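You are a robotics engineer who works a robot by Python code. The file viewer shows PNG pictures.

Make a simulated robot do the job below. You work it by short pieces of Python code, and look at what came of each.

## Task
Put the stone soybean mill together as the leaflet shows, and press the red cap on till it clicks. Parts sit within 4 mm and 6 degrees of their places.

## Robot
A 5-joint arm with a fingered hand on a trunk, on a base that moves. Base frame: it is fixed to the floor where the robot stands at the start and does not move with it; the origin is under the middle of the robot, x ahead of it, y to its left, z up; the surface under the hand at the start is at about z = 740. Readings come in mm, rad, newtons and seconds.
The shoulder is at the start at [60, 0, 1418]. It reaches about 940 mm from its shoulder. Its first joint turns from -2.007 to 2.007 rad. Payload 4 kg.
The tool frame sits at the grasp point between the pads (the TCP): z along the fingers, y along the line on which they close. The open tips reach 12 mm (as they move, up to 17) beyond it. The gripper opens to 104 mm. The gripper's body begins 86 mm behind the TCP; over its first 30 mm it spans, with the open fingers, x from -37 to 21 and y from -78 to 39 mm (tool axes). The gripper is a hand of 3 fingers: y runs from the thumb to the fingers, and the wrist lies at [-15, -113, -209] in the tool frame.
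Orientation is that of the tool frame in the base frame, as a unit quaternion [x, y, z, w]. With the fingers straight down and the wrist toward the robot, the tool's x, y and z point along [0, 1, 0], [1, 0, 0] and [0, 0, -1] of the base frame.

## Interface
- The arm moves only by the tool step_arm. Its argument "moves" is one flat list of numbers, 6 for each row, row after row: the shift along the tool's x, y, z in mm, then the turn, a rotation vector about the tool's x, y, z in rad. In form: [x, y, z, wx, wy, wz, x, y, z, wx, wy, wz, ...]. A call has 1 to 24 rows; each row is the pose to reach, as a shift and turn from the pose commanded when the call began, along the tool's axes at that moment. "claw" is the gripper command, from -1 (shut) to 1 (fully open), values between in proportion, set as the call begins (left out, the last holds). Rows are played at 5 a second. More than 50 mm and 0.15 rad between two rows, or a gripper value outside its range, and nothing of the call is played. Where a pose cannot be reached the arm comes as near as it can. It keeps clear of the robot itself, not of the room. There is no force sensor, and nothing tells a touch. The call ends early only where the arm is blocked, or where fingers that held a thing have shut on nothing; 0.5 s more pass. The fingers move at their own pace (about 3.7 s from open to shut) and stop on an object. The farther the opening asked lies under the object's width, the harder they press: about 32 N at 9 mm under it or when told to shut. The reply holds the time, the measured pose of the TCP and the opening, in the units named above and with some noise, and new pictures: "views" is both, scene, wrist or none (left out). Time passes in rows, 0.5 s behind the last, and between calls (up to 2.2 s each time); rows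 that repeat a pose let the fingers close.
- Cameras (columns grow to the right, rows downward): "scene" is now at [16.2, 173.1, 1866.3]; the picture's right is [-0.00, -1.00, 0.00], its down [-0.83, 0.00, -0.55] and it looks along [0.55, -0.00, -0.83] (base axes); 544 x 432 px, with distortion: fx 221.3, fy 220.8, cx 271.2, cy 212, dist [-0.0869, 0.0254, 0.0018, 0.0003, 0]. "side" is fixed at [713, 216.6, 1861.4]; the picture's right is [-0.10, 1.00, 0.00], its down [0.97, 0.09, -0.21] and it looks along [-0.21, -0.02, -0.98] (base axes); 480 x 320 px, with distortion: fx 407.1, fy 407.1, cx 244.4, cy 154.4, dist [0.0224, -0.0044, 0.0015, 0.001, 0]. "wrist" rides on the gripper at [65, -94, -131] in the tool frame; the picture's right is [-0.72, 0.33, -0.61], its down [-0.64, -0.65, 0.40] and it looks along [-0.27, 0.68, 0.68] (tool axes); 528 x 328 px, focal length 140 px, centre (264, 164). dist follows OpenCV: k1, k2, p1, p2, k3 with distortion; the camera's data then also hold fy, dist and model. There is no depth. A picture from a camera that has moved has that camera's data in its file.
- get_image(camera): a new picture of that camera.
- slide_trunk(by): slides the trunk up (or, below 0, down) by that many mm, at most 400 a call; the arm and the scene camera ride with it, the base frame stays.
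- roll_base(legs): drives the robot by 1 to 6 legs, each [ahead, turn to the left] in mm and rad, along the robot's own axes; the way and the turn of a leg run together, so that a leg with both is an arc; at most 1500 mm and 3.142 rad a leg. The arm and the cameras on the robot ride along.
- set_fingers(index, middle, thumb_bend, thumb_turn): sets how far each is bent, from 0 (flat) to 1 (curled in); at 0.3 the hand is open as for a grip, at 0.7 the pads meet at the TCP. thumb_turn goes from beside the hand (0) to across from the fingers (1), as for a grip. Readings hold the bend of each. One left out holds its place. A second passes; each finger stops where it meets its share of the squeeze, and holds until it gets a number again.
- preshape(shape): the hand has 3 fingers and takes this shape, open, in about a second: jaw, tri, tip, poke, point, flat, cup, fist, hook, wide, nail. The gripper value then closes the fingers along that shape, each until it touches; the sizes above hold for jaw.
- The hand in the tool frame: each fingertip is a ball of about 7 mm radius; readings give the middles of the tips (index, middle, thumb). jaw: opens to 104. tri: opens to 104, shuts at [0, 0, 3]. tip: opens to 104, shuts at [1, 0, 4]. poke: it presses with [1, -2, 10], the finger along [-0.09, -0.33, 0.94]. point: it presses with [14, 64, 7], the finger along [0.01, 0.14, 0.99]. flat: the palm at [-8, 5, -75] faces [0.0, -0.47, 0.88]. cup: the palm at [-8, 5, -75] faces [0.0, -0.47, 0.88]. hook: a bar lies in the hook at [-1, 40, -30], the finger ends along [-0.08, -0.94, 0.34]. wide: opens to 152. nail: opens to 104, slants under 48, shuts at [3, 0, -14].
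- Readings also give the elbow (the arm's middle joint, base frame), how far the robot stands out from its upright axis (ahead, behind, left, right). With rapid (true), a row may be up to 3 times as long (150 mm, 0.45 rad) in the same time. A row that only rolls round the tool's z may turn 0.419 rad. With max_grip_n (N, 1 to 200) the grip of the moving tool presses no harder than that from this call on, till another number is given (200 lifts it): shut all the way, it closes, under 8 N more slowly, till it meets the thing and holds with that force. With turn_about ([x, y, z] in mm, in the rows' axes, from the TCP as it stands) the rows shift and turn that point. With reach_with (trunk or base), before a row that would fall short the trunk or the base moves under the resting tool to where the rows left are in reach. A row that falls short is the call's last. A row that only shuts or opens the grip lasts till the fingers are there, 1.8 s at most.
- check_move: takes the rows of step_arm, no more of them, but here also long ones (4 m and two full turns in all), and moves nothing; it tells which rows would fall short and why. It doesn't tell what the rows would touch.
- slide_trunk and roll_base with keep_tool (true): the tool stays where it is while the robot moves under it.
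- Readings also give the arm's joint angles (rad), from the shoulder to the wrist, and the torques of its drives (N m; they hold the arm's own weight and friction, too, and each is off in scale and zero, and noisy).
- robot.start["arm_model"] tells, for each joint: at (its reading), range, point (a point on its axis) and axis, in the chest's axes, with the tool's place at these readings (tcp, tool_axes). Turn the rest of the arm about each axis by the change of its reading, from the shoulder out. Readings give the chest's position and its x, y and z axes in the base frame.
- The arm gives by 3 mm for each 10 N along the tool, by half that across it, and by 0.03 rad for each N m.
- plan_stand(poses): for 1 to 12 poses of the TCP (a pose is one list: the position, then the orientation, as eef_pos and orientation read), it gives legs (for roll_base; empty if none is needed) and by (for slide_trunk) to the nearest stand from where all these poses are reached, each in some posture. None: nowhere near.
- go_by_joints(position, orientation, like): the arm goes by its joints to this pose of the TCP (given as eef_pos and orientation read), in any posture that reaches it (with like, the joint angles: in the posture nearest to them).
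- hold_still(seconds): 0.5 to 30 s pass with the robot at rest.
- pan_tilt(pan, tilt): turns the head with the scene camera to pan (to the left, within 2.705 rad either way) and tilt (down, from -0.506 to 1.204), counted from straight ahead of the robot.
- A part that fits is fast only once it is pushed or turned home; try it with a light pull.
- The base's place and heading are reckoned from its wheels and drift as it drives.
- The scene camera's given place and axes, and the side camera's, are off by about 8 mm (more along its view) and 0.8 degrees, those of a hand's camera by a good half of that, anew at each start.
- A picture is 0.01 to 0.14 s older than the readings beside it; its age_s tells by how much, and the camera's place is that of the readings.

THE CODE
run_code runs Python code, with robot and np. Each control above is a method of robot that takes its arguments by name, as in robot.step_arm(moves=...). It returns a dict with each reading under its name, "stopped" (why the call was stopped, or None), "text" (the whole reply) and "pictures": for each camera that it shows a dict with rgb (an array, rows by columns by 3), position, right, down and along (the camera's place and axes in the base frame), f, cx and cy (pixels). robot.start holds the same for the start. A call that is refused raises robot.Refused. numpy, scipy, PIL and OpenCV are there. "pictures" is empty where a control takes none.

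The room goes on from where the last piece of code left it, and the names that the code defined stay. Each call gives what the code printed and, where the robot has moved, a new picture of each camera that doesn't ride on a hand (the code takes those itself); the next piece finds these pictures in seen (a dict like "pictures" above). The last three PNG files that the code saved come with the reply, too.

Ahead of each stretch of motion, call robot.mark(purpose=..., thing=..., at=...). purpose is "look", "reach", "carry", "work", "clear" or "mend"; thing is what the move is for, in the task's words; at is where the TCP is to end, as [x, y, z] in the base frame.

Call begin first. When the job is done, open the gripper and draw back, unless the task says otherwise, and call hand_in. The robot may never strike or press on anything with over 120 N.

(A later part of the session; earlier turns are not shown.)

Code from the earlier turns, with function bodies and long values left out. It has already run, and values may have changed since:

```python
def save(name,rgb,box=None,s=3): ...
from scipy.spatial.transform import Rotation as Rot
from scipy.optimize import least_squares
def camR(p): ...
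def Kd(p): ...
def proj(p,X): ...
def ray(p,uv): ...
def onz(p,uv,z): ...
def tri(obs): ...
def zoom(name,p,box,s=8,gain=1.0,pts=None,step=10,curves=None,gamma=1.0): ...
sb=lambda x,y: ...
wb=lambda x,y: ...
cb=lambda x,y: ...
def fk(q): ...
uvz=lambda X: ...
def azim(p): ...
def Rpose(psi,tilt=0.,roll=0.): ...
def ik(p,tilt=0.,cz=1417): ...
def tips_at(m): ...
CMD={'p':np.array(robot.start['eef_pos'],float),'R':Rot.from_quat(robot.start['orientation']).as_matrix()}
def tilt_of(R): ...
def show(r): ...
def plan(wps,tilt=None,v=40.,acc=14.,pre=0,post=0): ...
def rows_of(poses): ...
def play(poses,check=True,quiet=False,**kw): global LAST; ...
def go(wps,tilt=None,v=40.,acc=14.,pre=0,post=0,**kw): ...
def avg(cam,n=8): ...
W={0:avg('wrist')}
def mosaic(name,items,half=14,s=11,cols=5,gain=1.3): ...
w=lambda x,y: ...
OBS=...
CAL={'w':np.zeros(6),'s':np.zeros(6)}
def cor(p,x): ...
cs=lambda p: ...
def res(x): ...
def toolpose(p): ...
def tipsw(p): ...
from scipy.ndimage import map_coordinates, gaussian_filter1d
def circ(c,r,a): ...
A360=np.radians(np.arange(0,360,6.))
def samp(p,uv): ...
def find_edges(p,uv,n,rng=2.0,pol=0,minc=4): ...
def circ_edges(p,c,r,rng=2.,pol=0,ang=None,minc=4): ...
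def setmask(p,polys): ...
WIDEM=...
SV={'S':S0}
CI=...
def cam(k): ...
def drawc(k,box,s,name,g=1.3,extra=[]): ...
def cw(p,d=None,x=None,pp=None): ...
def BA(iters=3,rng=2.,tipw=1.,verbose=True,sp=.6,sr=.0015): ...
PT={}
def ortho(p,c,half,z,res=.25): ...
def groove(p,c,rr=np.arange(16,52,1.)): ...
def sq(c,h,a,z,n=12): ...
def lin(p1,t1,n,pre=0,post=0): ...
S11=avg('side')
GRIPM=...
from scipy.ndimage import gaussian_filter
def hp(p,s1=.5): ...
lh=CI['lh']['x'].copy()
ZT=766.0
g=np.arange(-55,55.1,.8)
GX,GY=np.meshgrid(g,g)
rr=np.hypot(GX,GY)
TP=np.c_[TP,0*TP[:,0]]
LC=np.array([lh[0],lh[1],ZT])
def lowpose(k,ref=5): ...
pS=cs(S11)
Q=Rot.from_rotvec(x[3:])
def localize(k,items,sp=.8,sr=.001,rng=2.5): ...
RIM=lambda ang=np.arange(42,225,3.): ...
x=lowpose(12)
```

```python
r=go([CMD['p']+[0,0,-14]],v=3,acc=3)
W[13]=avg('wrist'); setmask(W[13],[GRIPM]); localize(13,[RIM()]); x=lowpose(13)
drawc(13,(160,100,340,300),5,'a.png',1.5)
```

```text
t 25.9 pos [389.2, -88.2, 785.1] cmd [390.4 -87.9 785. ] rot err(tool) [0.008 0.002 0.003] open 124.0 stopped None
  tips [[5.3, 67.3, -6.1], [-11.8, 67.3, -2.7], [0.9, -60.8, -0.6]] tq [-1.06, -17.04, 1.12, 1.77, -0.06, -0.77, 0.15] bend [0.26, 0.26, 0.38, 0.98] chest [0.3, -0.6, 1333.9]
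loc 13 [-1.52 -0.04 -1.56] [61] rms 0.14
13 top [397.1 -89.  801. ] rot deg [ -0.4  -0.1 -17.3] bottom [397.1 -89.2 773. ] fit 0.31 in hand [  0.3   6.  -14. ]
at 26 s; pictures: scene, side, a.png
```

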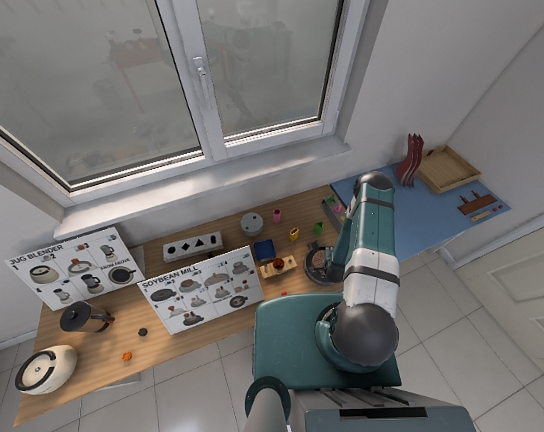

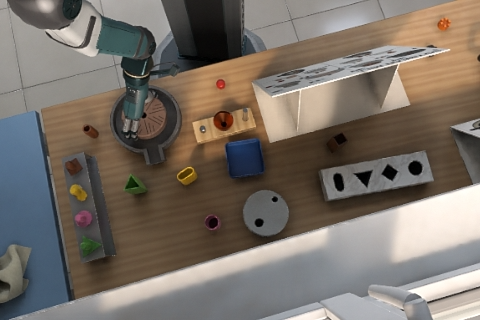

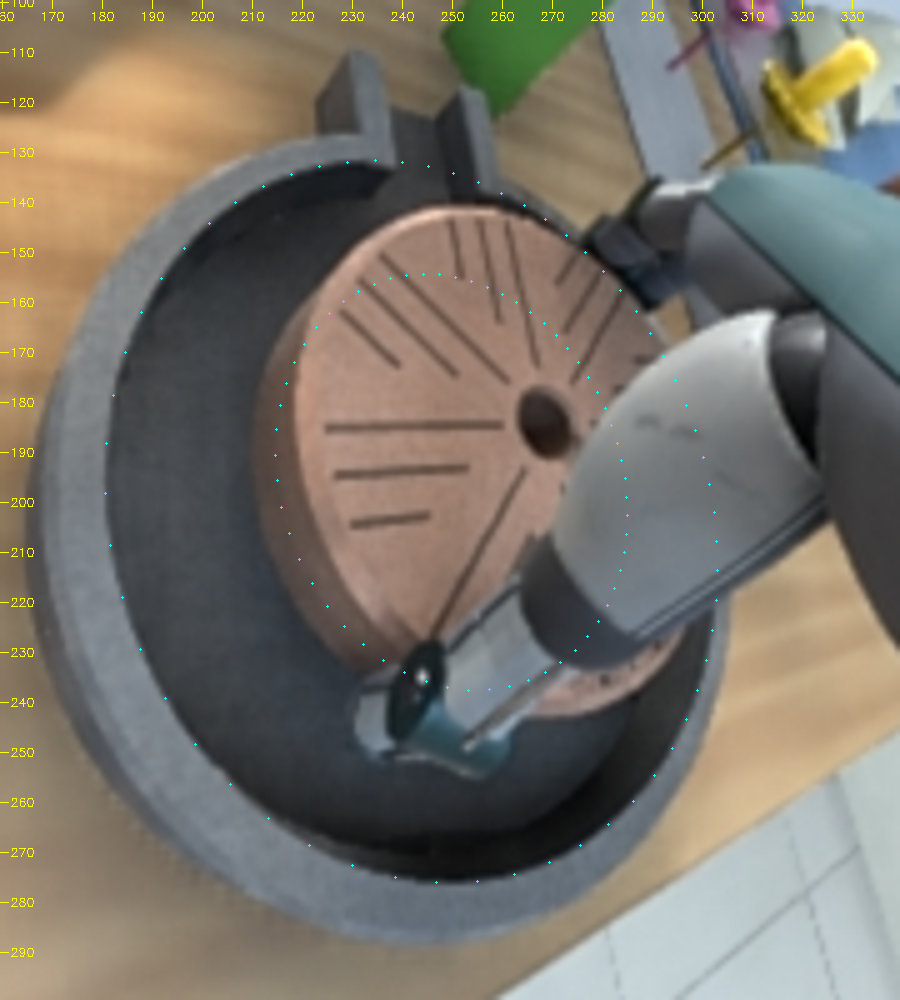

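```python
robot.mark(purpose='clear',thing='grooved lower stone',at=[390,-88,830])
r=go([CMD['p']+[2,-0.5,45]],v=20,acc=7,pre=5,claw=1)
W[14]=avg('wrist'); setmask(W[14],[WIDEM])
robot.mark(purpose='reach',thing='short pivot pin',at=[412,75,775])
r=go([(400,-30,848),(411,55,838),(413,74,815)],tilt=0,v=16,acc=8,claw=-0.5)
W[15]=avg('wrist'); S15=avg('side')
zoom('a.png',W[14],(100,60,360,300),4,1.3)
zoom('b.png',W[15],(0,0,528,328),2.8,1.2,step=20)
zoom('c.png',S15,(100,60,270,175),7,1.3)
```

```text
t 29.0 pos [390.9, -88.4, 828.6] cmd [392.4 -88.4 830. ] rot err(tool) [ 0.003 -0.001 -0.001] open 151.8 stopped None
  tips [[5.7, 82.6, -14.0], [-11.9, 81.7, -13.2], [-0.1, -84.3, -14.6]] tq [0.13, -16.25, 1.39, 1.03, -0.05, -0.61, 0.08] bend [0.14, 0.16, 0.0, 1.0] chest [-0.1, -0.2, 1333.8]
t 31.9 pos [412.4, 73.4, 814.0] cmd [413.  74. 815.] rot err(tool) [ 0.003  0.    -0.002] open 35.3 stopped None
  tips [[5.0, 25.8, 4.5], [-10.1, 26.1, 4.2], [-0.1, -26.5, 3.2]] tq [0.03, -17.28, 1.16, 0.89, -0.01, -0.67, 0.2] bend [0.55, 0.56, 0.57, 1.0] chest [0.1, -0.1, 1331.7]
at 32 s; pictures: scene, side, a.png, b.png, c.png
```

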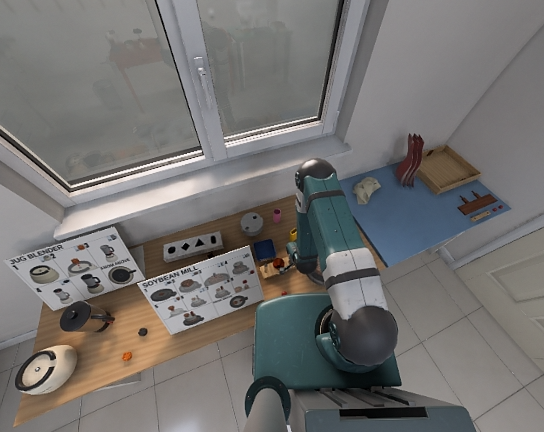

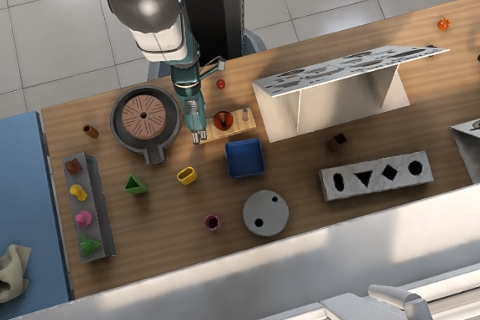

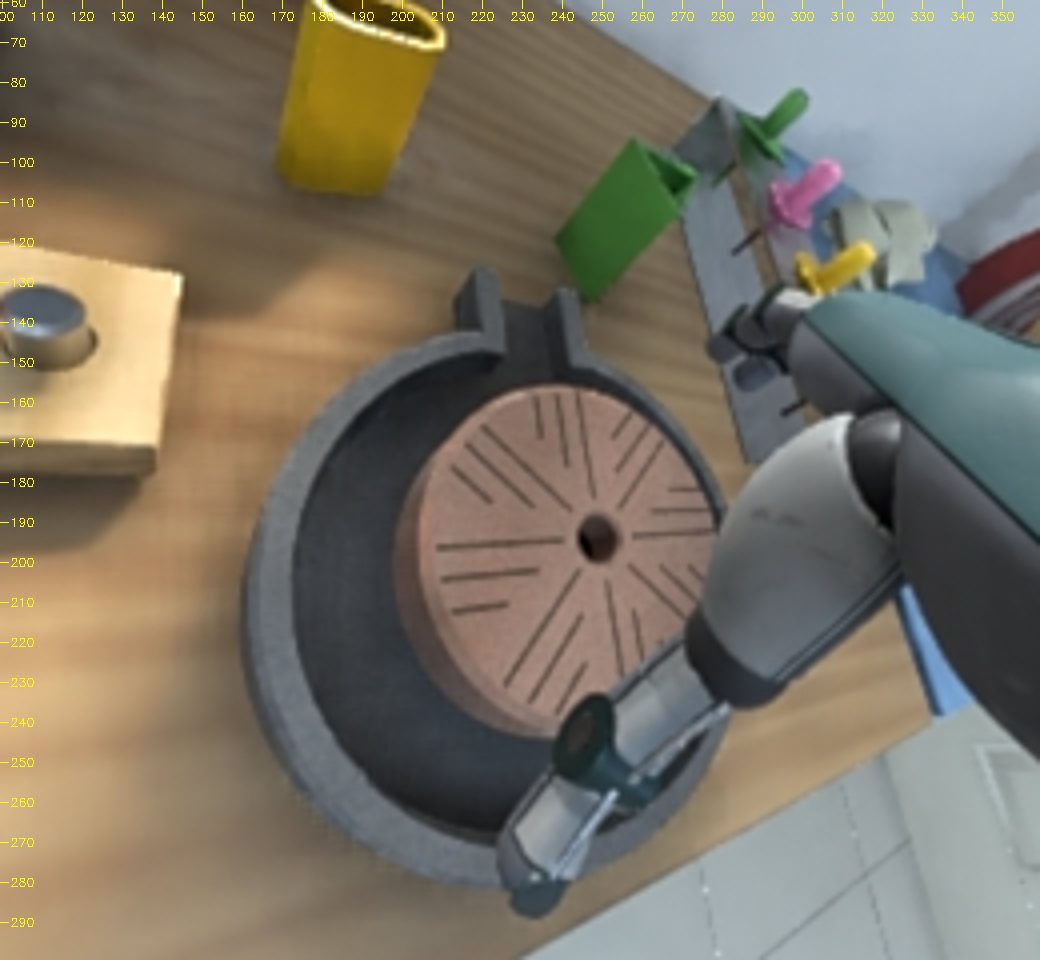

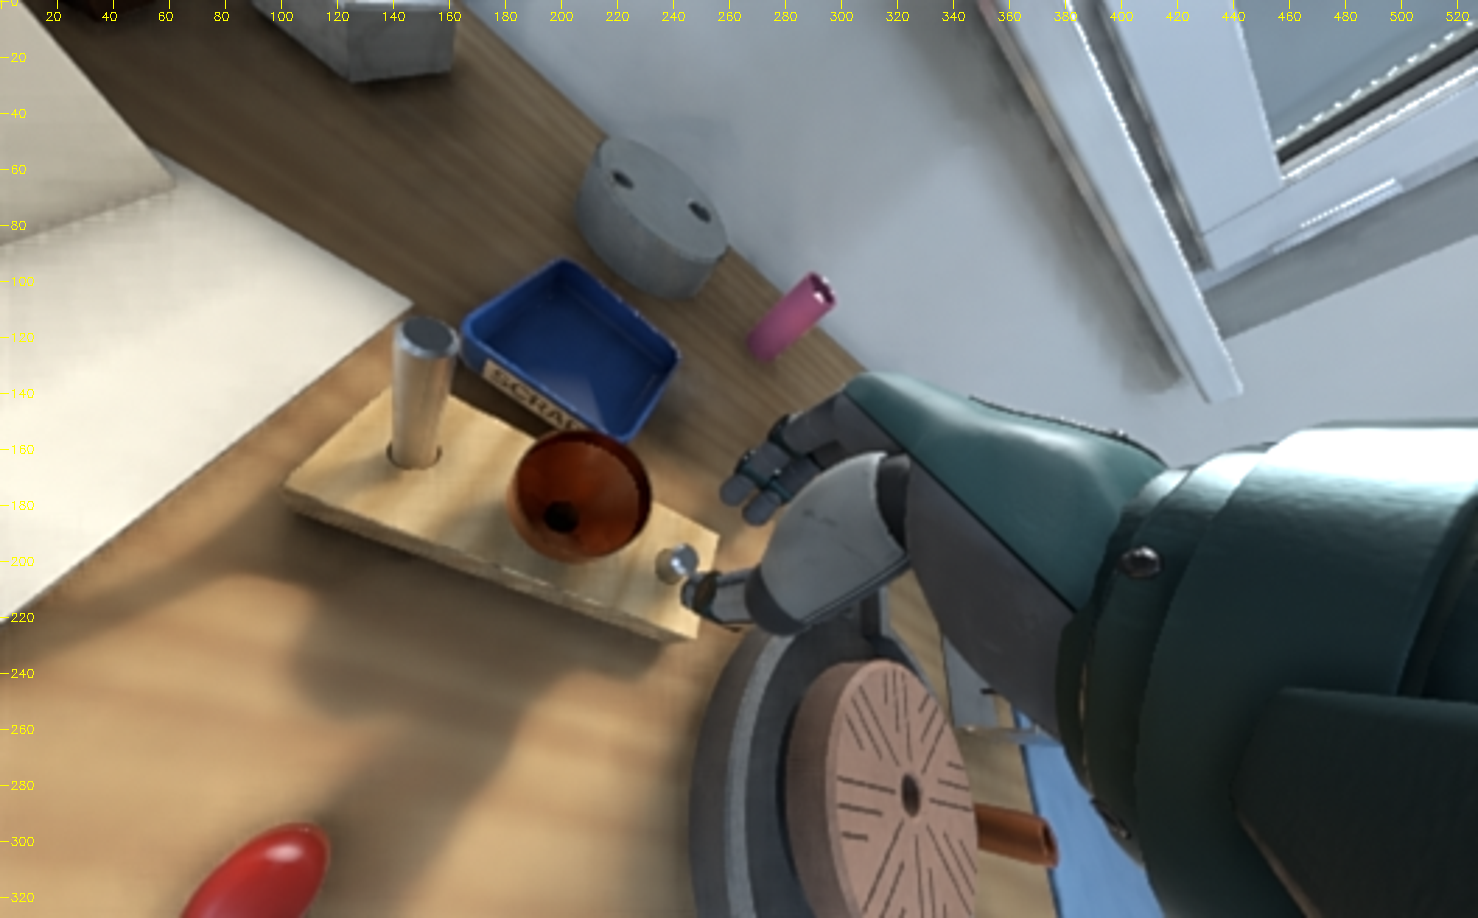

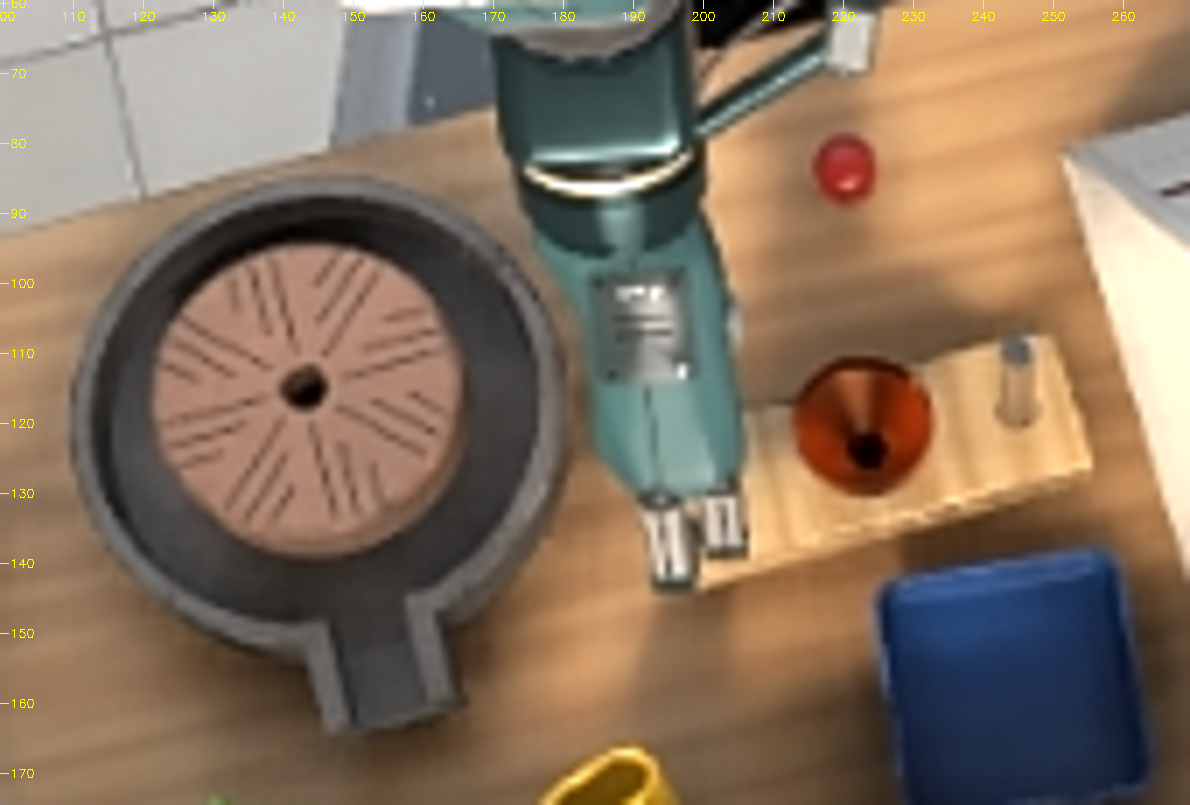

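```python
SV['S15']=S15
NARM=[(240,208),(250,200),(268,198),(256,176),(300,130),(528,130),(528,328),(400,328),(325,206),(285,230),(244,222)]
setmask(W[15],[NARM])
CI['lh2']=dict(x=[397,-89.3,800.5,8.4],pol=1,v=['S15',14,15])
CI['rim']['v']=['S',0,1,3,11,14,15]; CI['rim']['ang'].update({14:np.arange(42,200,3.),15:np.arange(42,130,3.)})
CI['us']['v'].append(15); CI['ub']['v'].append(15)
OBS['pink'][15]=w(822,289); OBS['b1'][15]=w(719,536); OBS['b1'][14]=(145.3,127.7); OBS['b3'][15]=w(283,487)
BA(2,2.5)
pin=PT['pin']; rod=PT['rod']
def cyl(c,r,z0,z1): return [circ([c[0],c[1],z],r,A360[::2]) for z in (z0,z1)]
ex=cyl(pin,7,761,777)+cyl(rod,6,761,838)
drawc(15,(225,155,295,225),12,'a.png',1.2,ex); drawc(14,(80,110,150,180),12,'b.png',1.0,ex); drawc(15,(240,210,390,328),8,'c.png',1.4,ex)
```

```text
lh S 60 mean -0.00 sd 0.20;    lh 1 60 mean 0.41 sd 0.14;    lh 3 60 mean 0.41 sd 0.16;    lh 4 60 mean 0.10 sd 0.19;    lh 5 51 mean 0.10 sd 0.36;    us S 60 mean -0.09 sd 0.24;    us 1 60 mean 0.12 sd 0.13;    us 2 60 mean 0.22 sd 0.12;    us 3 60 mean 0.11 sd 0.17;    us 15 60 mean -0.02 sd 0.18;    ub S 60 mean -0.10 sd 0.32;    ub 0 33 mean -0.00 sd 0.25;    ub 1 60 mean 0.00 sd 0.20;    ub 2 60 mean 0.30 sd 0.12;    ub 3 60 mean 0.01 sd 0.25;    ub 15 60 mean 0.15 sd 0.22;    ped S 60 mean 0.01 sd 0.16;    ped 1 45 mean -0.01 sd 0.14;    ped 3 39 mean -0.09 sd 0.21;    rim S 56 mean 0.01 sd 0.12;    rim 0 14 mean -0.06 sd 0.20;    rim 1 46 mean 0.12 sd 0.24;    rim 3 36 mean 0.14 sd 0.26;    rim 11 61 mean 0.03 sd 0.13;    rim 14 45 mean -0.09 sd 0.16;    rim 15 19 mean 0.10 sd 0.10;    lh2 S15 60 mean -0.14 sd 0.18;    lh2 14 60 mean 0.01 sd 0.16;    lh2 15 60 mean 0.25 sd 0.13;tip 4 0 [-0.004 -0.409];tip 4 1 [-0.023  0.384];tip 4 2 [ 0.373 -2.367];tip 3 2 [ 0.126 -1.144];tip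 0 0 [-0.054  0.463];tip 0 1 [0.104 0.791];tip 0 2 [ 0.662 -1.09 ];
w [ 1.957 -2.758 -2.725 -0.001 -0.005  0.005] [0.576 0.767 1.086] s [2.246 3.247 4.558 0.011 0.    0.001] pp [-0.723 -0.249]
0 [-0.222 -0.877 -0.059 -0.001 -0.    -0.001] eef-camtcp [-0.172  0.214  1.095]
1 [ 0.003  0.215  0.263  0.001 -0.001  0.   ] eef-camtcp [-0.3    0.365  0.318]
2 [ 0.052  0.211  0.618  0.001 -0.002  0.   ] eef-camtcp [ 0.066 -0.024 -0.791]
3 [ 0.629  0.329  0.176  0.002 -0.     0.001] eef-camtcp [ 0.106 -0.016 -0.732]
4 [-0.371 -0.357 -0.034 -0.     0.    -0.   ] eef-camtcp [-0.847 -0.589 -1.264]
5 [ 0.295  0.074  0.115 -0.    -0.     0.   ] eef-camtcp [-1.352 -0.122  0.432]
11 [ 0.152  1.234 -0.144  0.001 -0.     0.   ] eef-camtcp [-0.479  0.058 -1.345]
14 [-0.258 -0.378 -0.576 -0.     0.001 -0.   ] eef-camtcp [-0.507 -1.855 -0.92 ]
15 [-0.156 -0.205 -0.318 -0.002  0.002 -0.002] eef-camtcp [-0.784 -0.553 -1.642]
lh [702.5  -0.5 766.4   8.5] [1.4 1.  1.7 0.3]
us [589.2 285.3 786.2   7.1] [1.6 1.  1.5 0.3]
ub [653.4 249.9 786.1  10.7] [1.7 1.  1.6 0.3]
ped [397.2 -89.1 771.5  55.1] [0.8 1.  1.5 0.4]
rim [397.2 -89.1 777.7  88.9] [0.8 0.9 1.3 0.4]
lh2 [397.5 -87.9 800.8   8.3] [0.9 1.  1.4 0.3]
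{'pink': array([665.5, 132.5, 822.2]), 'b1': array([450.3,  61.3, 763.2]), 'b3': array([332.9, 198.5, 763.3]), 'b4': array([389.5, 219.8, 762.1]), 'rod': array([368.6, 187.5, 839.5]), 'pin': array([412.4,  73.7, 778.2]), 'yel': array([548.8,  50.5, 823.2]), 'us_p': array([588.8, 285.3, 786.6])}
at 32 s; pictures: a.png, b.png, c.png
```

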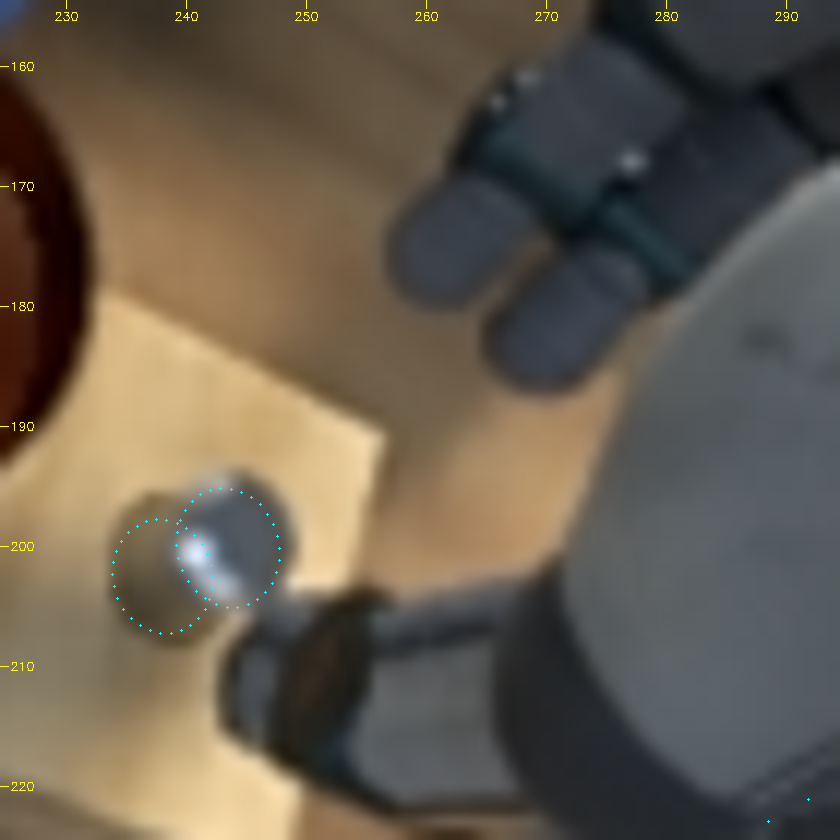

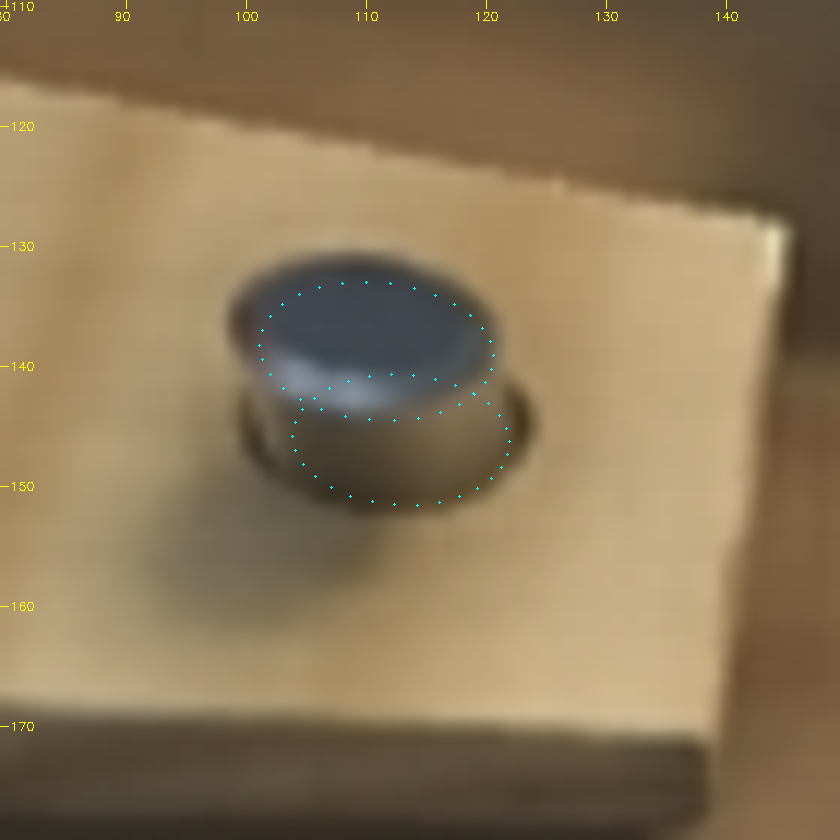

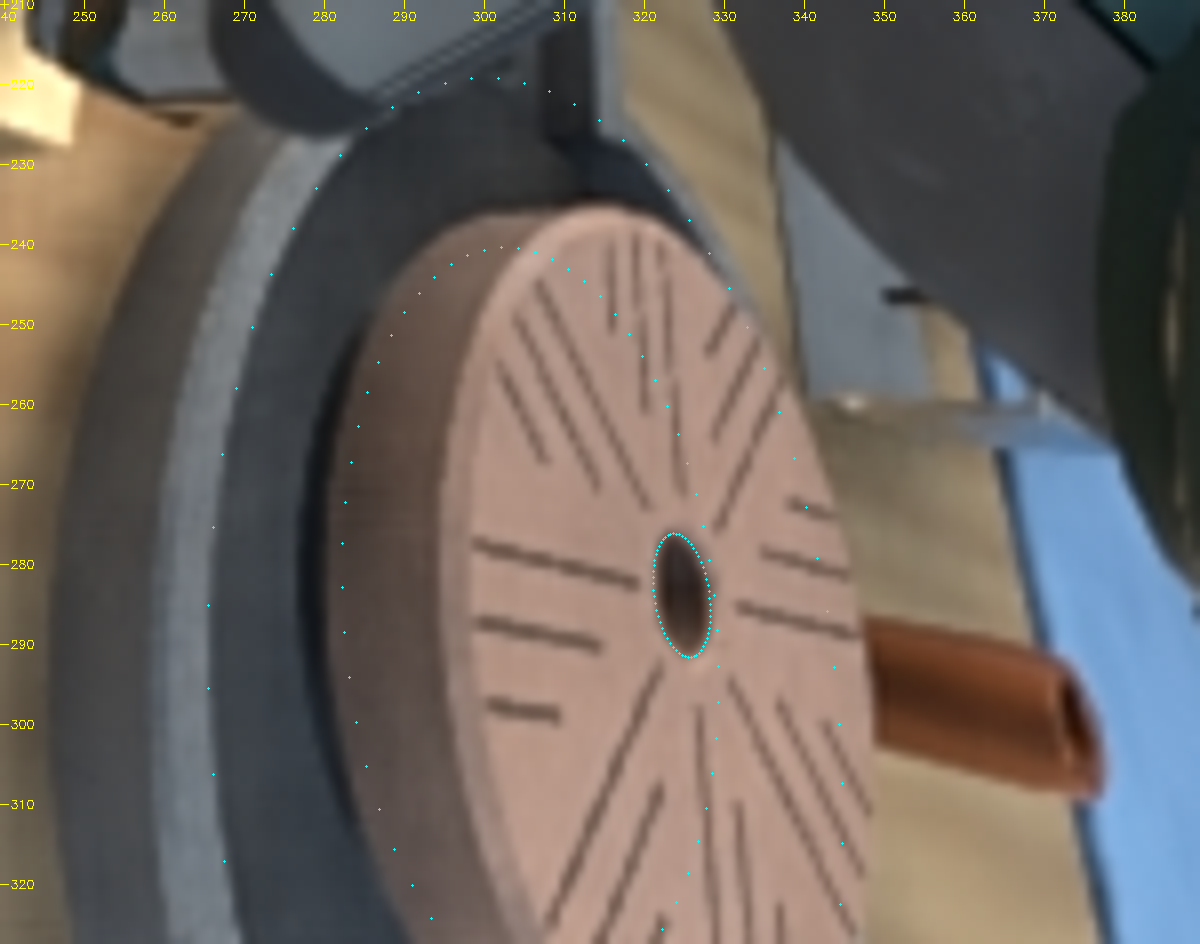

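```python
def drop(p,uvt,uvb,zt):
    X=onz(p,uvt,zt); zs=np.arange(700,zt,.1); d=np.linalg.norm(proj(p,np.c_[0*zs+X[0],0*zs+X[1],zs])-uvb,axis=1); return zs[d.argmin()].round(1),d.min().round(2)
print(drop(cam(0),wb(583,768),wb(535,802),763))
print('foot',tri([(cam('S'),(269.4,142.6)),(cam(1),w(152,388)),(cam(3),w(74,294)),(cam(15),w(413,303))]))
l2=CI['lh2']['x']; lh=CI['lh']['x']
def fitz(k,c,r,z0,ang,pol=0):
    z=z0
    for it in range(3):
        a,e,n,_=circ_edges(cam(k),[c[0],c[1],z],r,1.5,pol,ang,1)
        s=least_squares(lambda z:np.sum((proj(cam(k),circ([c[0],c[1],z[0]],r,a))-e)*n,1),[z],loss='soft_l1'); z=s.x[0]
    return round(z,1),len(a),s.fun.std().round(2)
for R_ in (59,60.5):
  print(R_,'on basin',fitz(15,l2,R_,773,np.arange(85,125,3.)),fitz(14,l2,R_,773,np.arange(100,160,3.)),'on table',fitz(5,lh,R_,739,np.arange(100,160,3.)),fitz(3,lh,R_,739,np.arange(170,225,3.)))
CI['pint']=dict(x=[413,73.8,777.5,8],pol=(1,0,-.5),v=[14,15,3,'S'],ang={14:np.arange(-60,130,6.),15:np.arange(-120,30,6.),3:np.arange(-60,100,6.),'S':np.arange(140,300,6.)})
CI['pinh']=dict(x=[413,74,763,9],pol=1,v=[14,15,3,'S'],ang={14:np.arange(120,310,6.),15:np.arange(70,230,6.),3:np.arange(130,260,6.),'S':np.arange(-40,110,6.)})
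BA(2,1.8,verbose=False)
drawc(15,(225,175,275,225),14,'a.png',1.2); drawc(14,(90,120,140,170),14,'b.png',1.0)
```

```text
(np.float64(736.6), np.float64(0.51))
foot (array([425.83 , 263.016, 741.773]), [array([ 0.3, -0.3]), array([ 0.1, -0. ]), array([ 0.7, -0.2]), array([0.3, 0.5])])
59 on basin (np.float64(772.3), 14, np.float64(0.14)) (np.float64(769.3), 20, np.float64(0.16)) on table (np.float64(737.0), 20, np.float64(0.24)) (np.float64(738.7), 19, np.float64(0.61))
60.5 on basin (np.float64(774.0), 14, np.float64(0.14)) (np.float64(774.7), 20, np.float64(0.16)) on table (np.float64(741.7), 20, np.float64(0.23)) (np.float64(740.5), 19, np.float64(0.67))
w [ 1.868 -2.841 -2.788 -0.002 -0.005  0.005] [0.578 0.764 1.091] s [2.012 3.377 4.251 0.011 0.    0.001] pp [-0.762 -0.241]
lh [702.4  -0.3 766.6   8.5] [1.4 1.  1.7 0.3]
us [589.1 285.5 786.2   7.1] [1.6 1.  1.5 0.3]
ub [653.3 250.  786.2  10.7] [1.7 0.9 1.5 0.3]
ped [397.  -88.9 771.8  55.1] [0.8 0.9 1.5 0.4]
rim [397.1 -88.9 777.8  88.7] [0.8 0.9 1.3 0.4]
lh2 [397.2 -87.7 801.    8.3] [0.8 1.  1.4 0.3]
pint [412.4  73.8 779.6   7.8] [1.1 0.7 1.7 0.2]
pinh [412.2  73.7 764.    9.2] [1.  0.7 1.6 0.2]
{'pink': array([665.4, 132.6, 822.4]), 'b1': array([450.6,  61.2, 762.8]), 'b3': array([332.7, 198.6, 763.5]), 'b4': array([389.4, 219.9, 762.2]), 'rod': array([368.5, 187.6, 839.7]), 'pin': array([412.2,  73.8, 778.4]), 'yel': array([548.6,  50.6, 823.4]), 'us_p': array([588.8, 285.4, 786.8])}
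at 32 s; pictures: a.png, b.png
```

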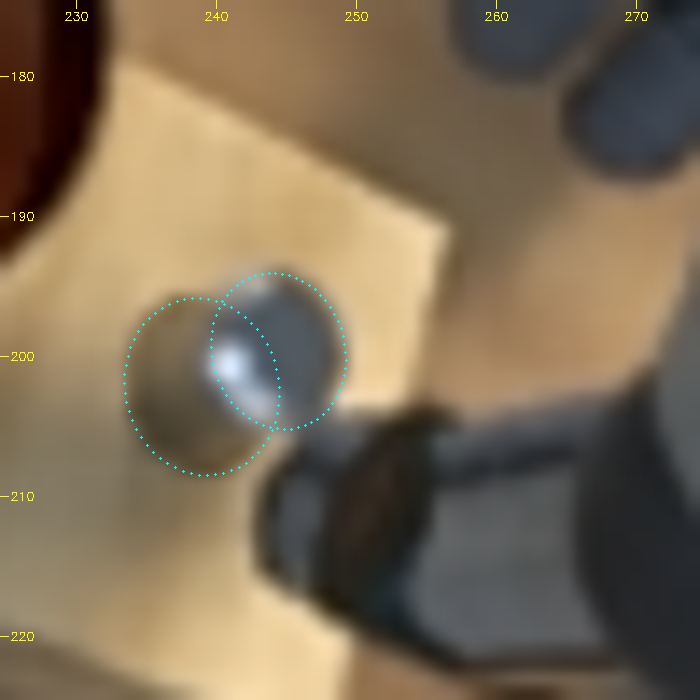

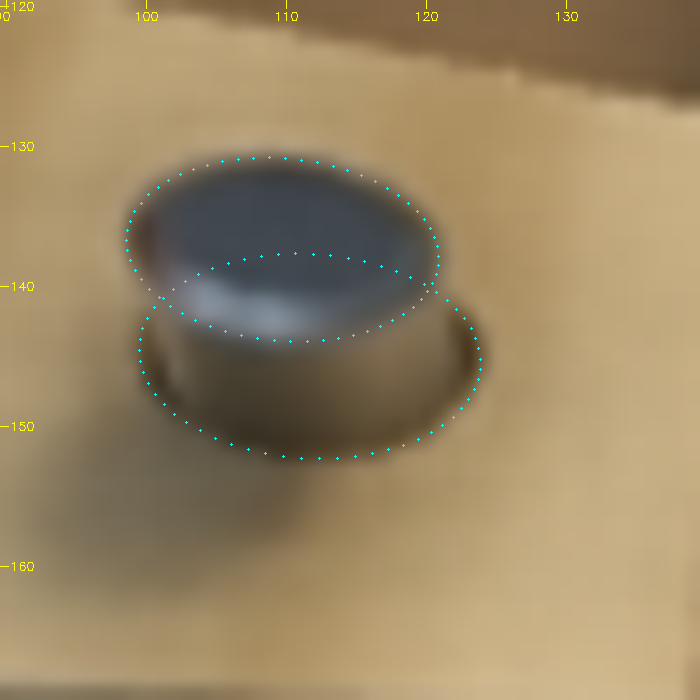

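```python
def snap(k,mask=None,side=False):
    W[k]=avg('wrist'); 
    if mask is not None: setmask(W[k],mask)
    if side: SV['S%d'%k]=avg('side')
    print('view',k,'camtcp',toolpose(W[k])[0].round(1))
r=go([(411.4,75.9,777)],v=14,acc=6); snap(16,[NARM])
zoom('a.png',W[16],(220,150,300,230),10,1.3,pts=proj(cam(16),tipsw(W[16])),curves=[proj(cam(16),circ(CI[n]['x'],CI[n]['x'][3],A360)) for n in ('pint','pinh')])
```

```text
t 33.4 pos [411.5, 76.2, 778.0] cmd [411.4  75.9 777. ] rot err(tool) [0.003 0.003 0.004] open 35.9 stopped None
  tips [[5.0, 25.8, 4.5], [-10.1, 26.1, 4.2], [-0.1, -26.5, 3.2]] tq [0.08, -14.19, 1.21, 0.76, -0.06, 0.29, 0.05] bend [0.55, 0.56, 0.56, 1.0] chest [-0.3, -0.3, 1331.9]
view 16 camtcp [411.4  75.9 778.7]
at 33 s; pictures: scene, side, a.png
```

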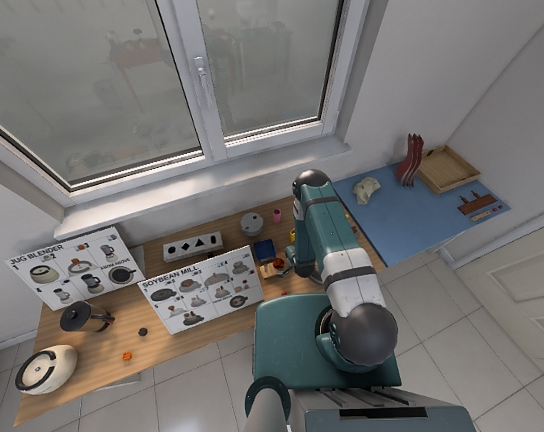

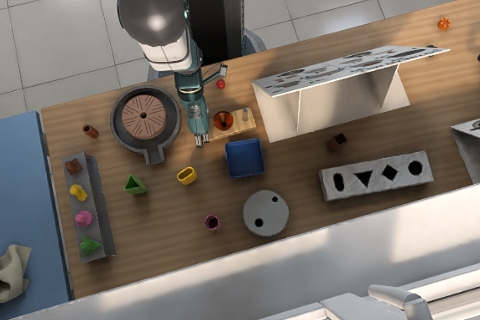

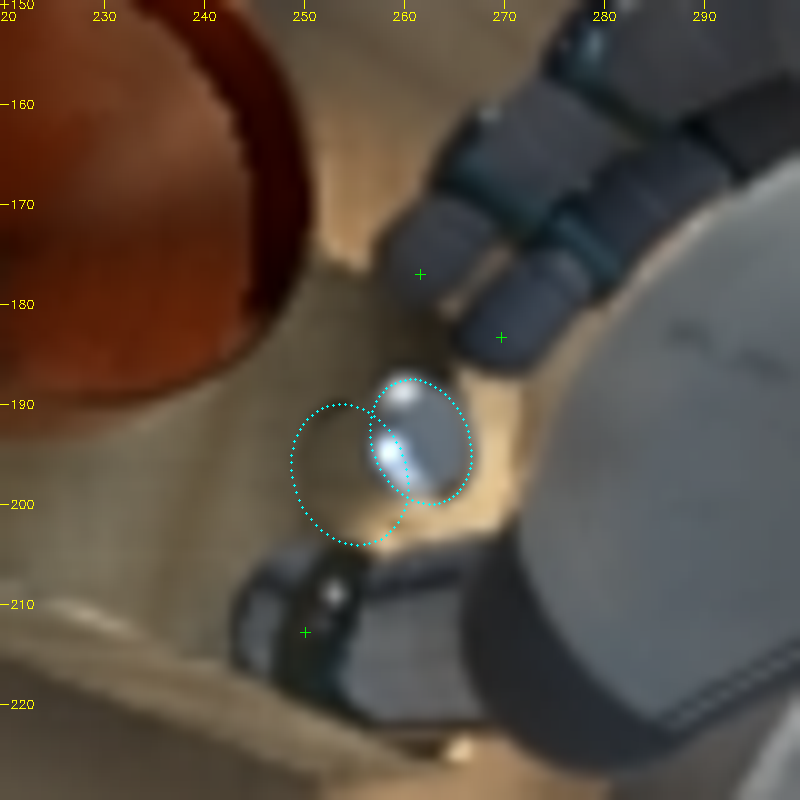

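```python
r=play(lin(CMD['p']+[0,0,3],None,1,post=6),claw=-1,max_grip_n=12); snap(17)
zoom('a.png',W[17],(220,150,300,230),10,1.3,pts=proj(cam(17),tipsw(W[17])),curves=[proj(cam(17),circ(CI[n]['x'],CI[n]['x'][3],A360)) for n in ('pint','pinh')])
```

```text
t 35.3 pos [409.1, 76.2, 778.3] cmd [411.4  75.9 780. ] rot err(tool) [0.003 0.003 0.004] open 13.6 stopped None
  tips [[5.9, 17.1, 3.1], [-11.2, 12.6, 4.0], [2.1, -10.1, 1.9]] tq [0.34, -16.74, 1.18, 0.27, -0.05, -0.61, 0.12] bend [0.64, 0.66, 0.66, 1.0] chest [0.0, -0.2, 1331.7]
view 17 camtcp [410.2  76.  779.1]
at 35 s; pictures: scene, side, a.png
```

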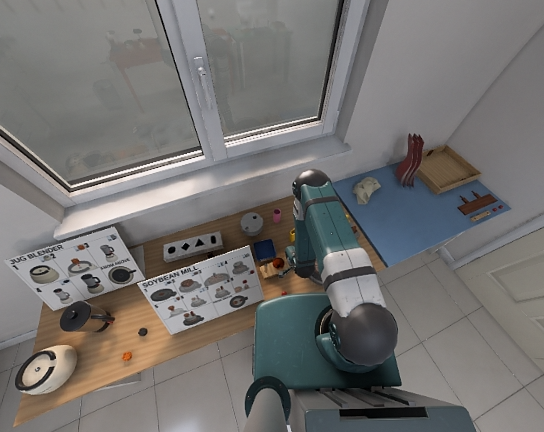

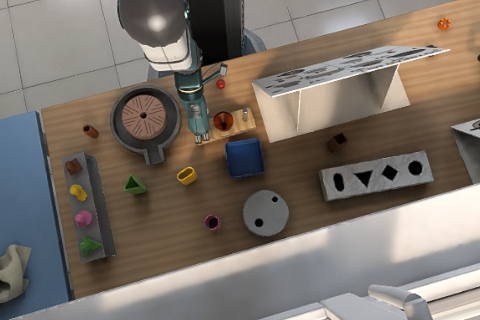

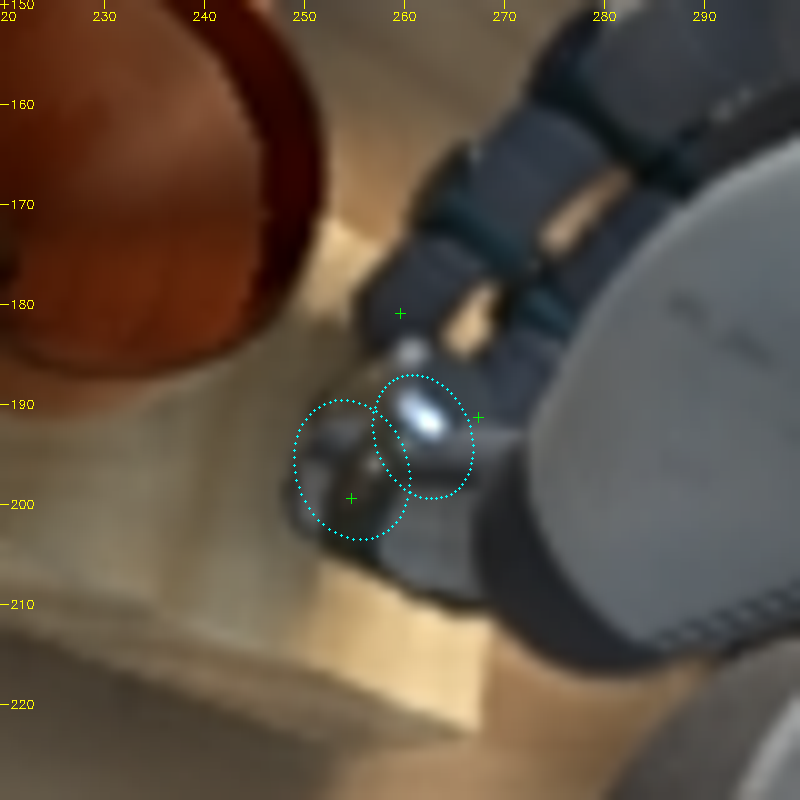

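```python
robot.mark(purpose='carry',thing='short pivot pin',at=[395,-85,820])
r=go([CMD['p']+[0,0,34]],v=9,acc=4); snap(18,side=True)
zoom('a.png',W[18],(220,150,300,230),10,1.3,pts=proj(cam(18),tipsw(W[18])),curves=[proj(cam(18),circ(CI[n]['x'],CI[n]['x'][3],A360)) for n in ('pinh',)])
if r['opening']>9 and not r['stopped']:
    r=go([(409,55,850),(398,-60,860),(395,-85,848)],v=28,acc=9); snap(19,side=True)
    drawc(19,(220,150,300,230),10,'b.png',1.3)
    zoom('c.png',SV['S19'],(100,60,270,175),7,1.3,pts=[OBS[n]['S'] for n in ('b1','b3','b4')])
```

```text
t 36.9 pos [411.1, 76.5, 813.1] cmd [411.4  75.9 814. ] rot err(tool) [0.003 0.003 0.004] open 11.6 stopped None
  tips [[6.1, 14.5, 2.9], [-11.5, 10.9, 3.9], [1.0, -9.2, 2.0]] tq [0.2, -16.41, 1.15, 0.5, 0.02, -0.6, 0.03] bend [0.66, 0.67, 0.67, 1.0] chest [0.2, -0.2, 1331.7]
view 18 camtcp [410.7  76.4 813.1]
t 39.4 pos [393.8, -85.3, 845.8] cmd [395. -85. 848.] rot err(tool) [-0.002 -0.001  0.003] open 9.5 stopped None
  tips [[5.2, 14.7, 3.2], [-11.5, 10.9, 3.9], [-0.5, -10.9, 2.5]] tq [-0.52, -17.65, 1.65, 0.72, -0.05, -0.65, 0.17] bend [0.65, 0.67, 0.68, 1.0] chest [0.1, -0.3, 1331.7]
view 19 camtcp [393.7 -84.3 847.1]
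at 39 s; pictures: scene, side, a.png, b.png, c.png
```

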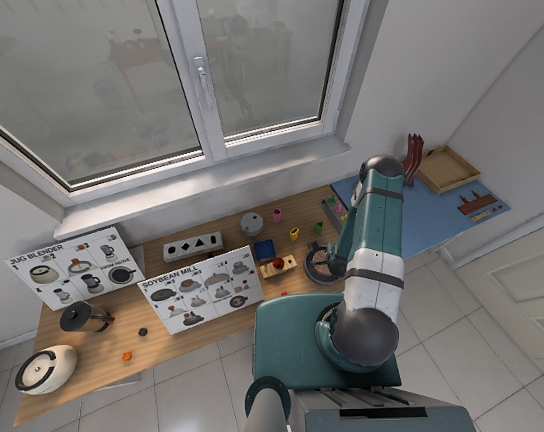

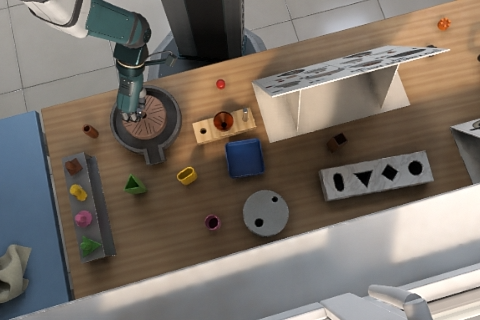

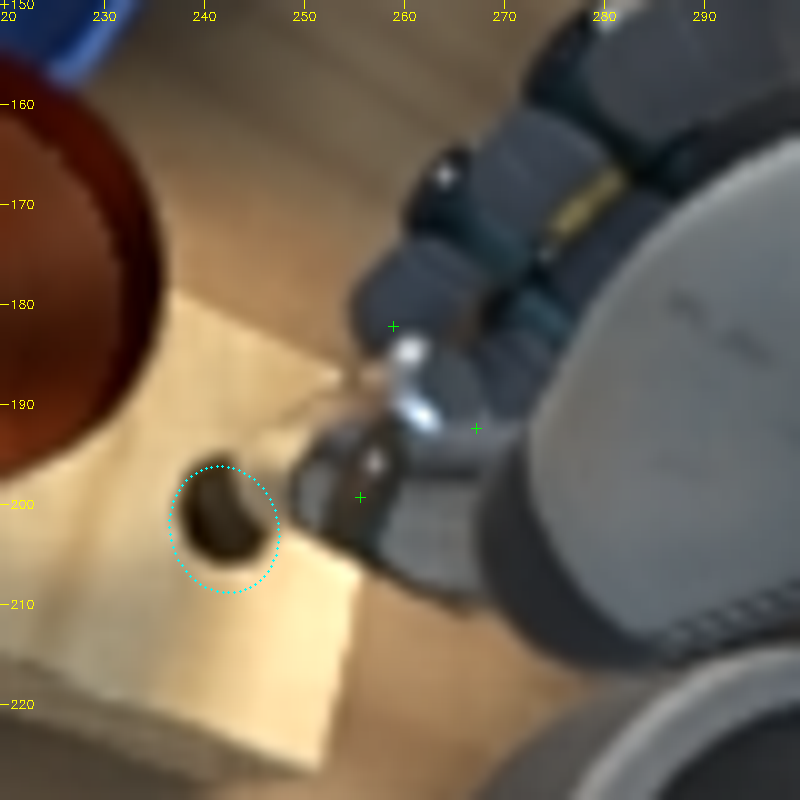

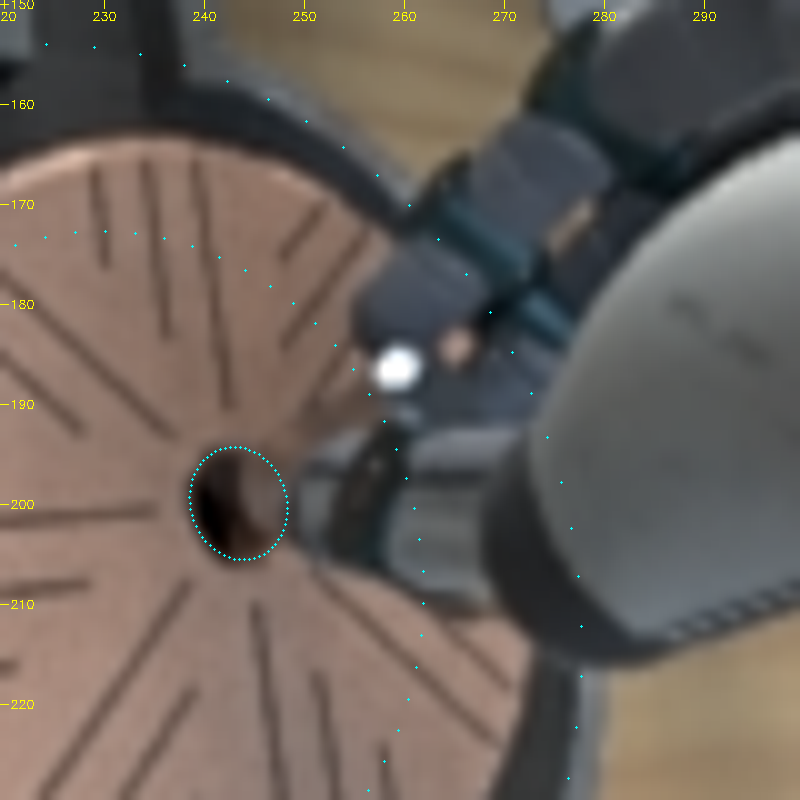

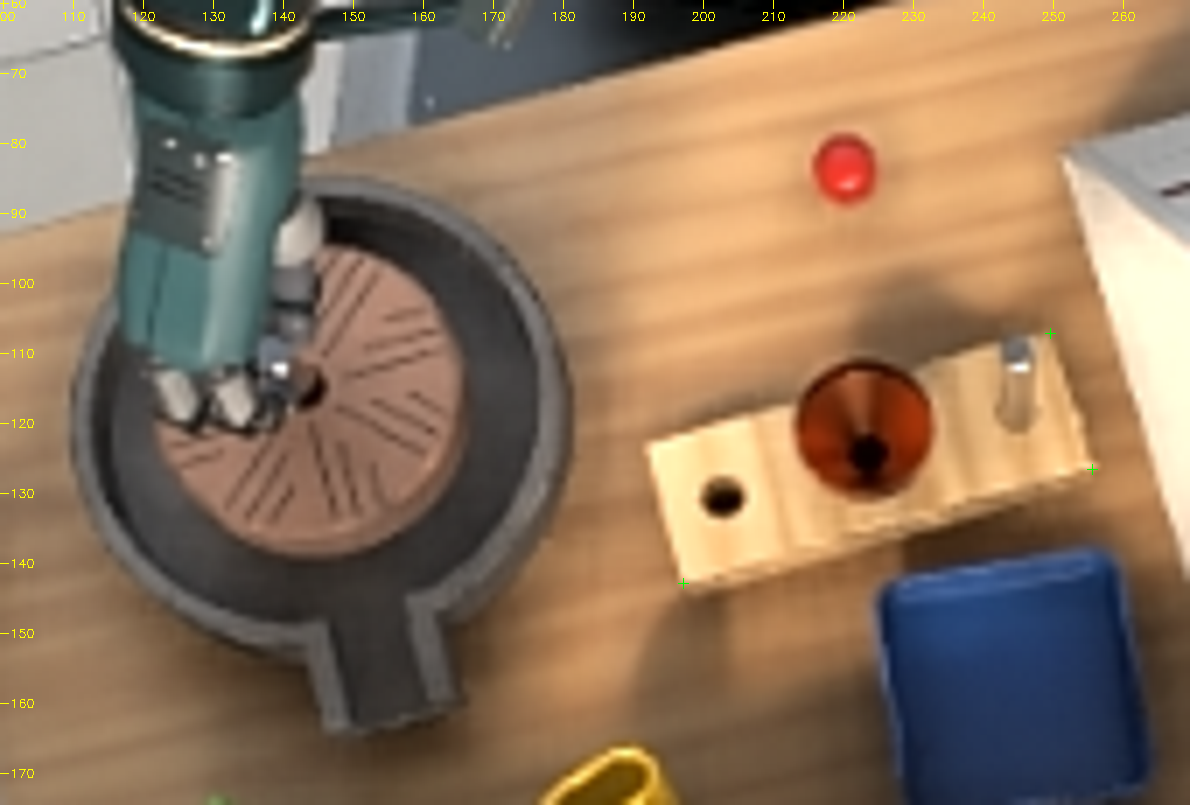

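```python
PINM=[(240,192),(255,176),(300,130),(528,130),(528,328),(400,328),(325,206),(285,222),(246,208)]
setmask(W[19],[PINM]); 
def lowloc(k,ref=14):
    # camera shift from the groove pattern of the seated stone
    c=np.r_[CI['lh2']['x'][:2],801.5]; pr=cam(ref); ur=proj(pr,TP+c); d=np.zeros(6)
    m=lambda q,uv:q['mask'][uv[:,1].round().astype(int),uv[:,0].round().astype(int)]==0
    for s1 in (1.2,.5):
        ok=m(pr,ur)&m(W[k],proj(cw(W[k],d),TP+c)); T=map_coordinates(hp(pr,s1),ur[ok].T[::-1],order=3); I=hp(W[k],s1)
        f=lambda d:np.r_[(map_coordinates(I,proj(cw(W[k],d),TP[ok]+c).T[::-1],order=3)-T)/.15,d[:3]/.8,d[3:]/.001]
        s=least_squares(f,d,x_scale=[1,1,1,.002,.002,.002]); d=s.x
    W[k]['dp']=d; print('lowloc',k,d)
lowloc(19)
def tube(a,b,r,n=2):
    a=np.array(a,float);b=np.array(b,float);d=(b-a)/np.linalg.norm(b-a); e1=np.cross(d,[1,0,0.]);e1/=np.linalg.norm(e1);e2=np.cross(d,e1)
    return np.vstack([a+(b-a)*f+r*(np.outer(np.cos(A360[::2]),e1)+np.outer(np.sin(A360[::2]),e2)) for f in np.linspace(0,1,n)])
t,R=toolpose(W[19]); t=t+W[19]['dp'][:3]
top=t+R@[-2.7,3,-1.5]; bot=t+R@[-2.7,3,33]
zoom('a.png',W[19],(232,176,276,212),22,1.5,curves=[proj(cam(19),tube(top,bot,7.8))],step=5)
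zoom('b.png',SV['S19'],(128,100,154,124),36,1.6,curves=[proj(cam('S19'),tube(top,bot,7.8))],step=5)
t8,R8=toolpose(W[18]); zoom('c.png',W[18],(232,176,276,212),22,1.1,curves=[proj(cam(18),tube(t8+R8@[-2.7,3,-1.5],t8+R8@[-2.7,3,33],7.8))],step=5)
print(top,bot,CI['lh2']['x'])
```

```text
lowloc 19 [ 0.674 -0.449  0.048  0.    -0.    -0.   ]
[396.481 -88.232 848.662] [396.468 -88.285 814.162] [397.233 -87.656 801.006   8.327]
at 39 s; pictures: a.png, b.png, c.png
```

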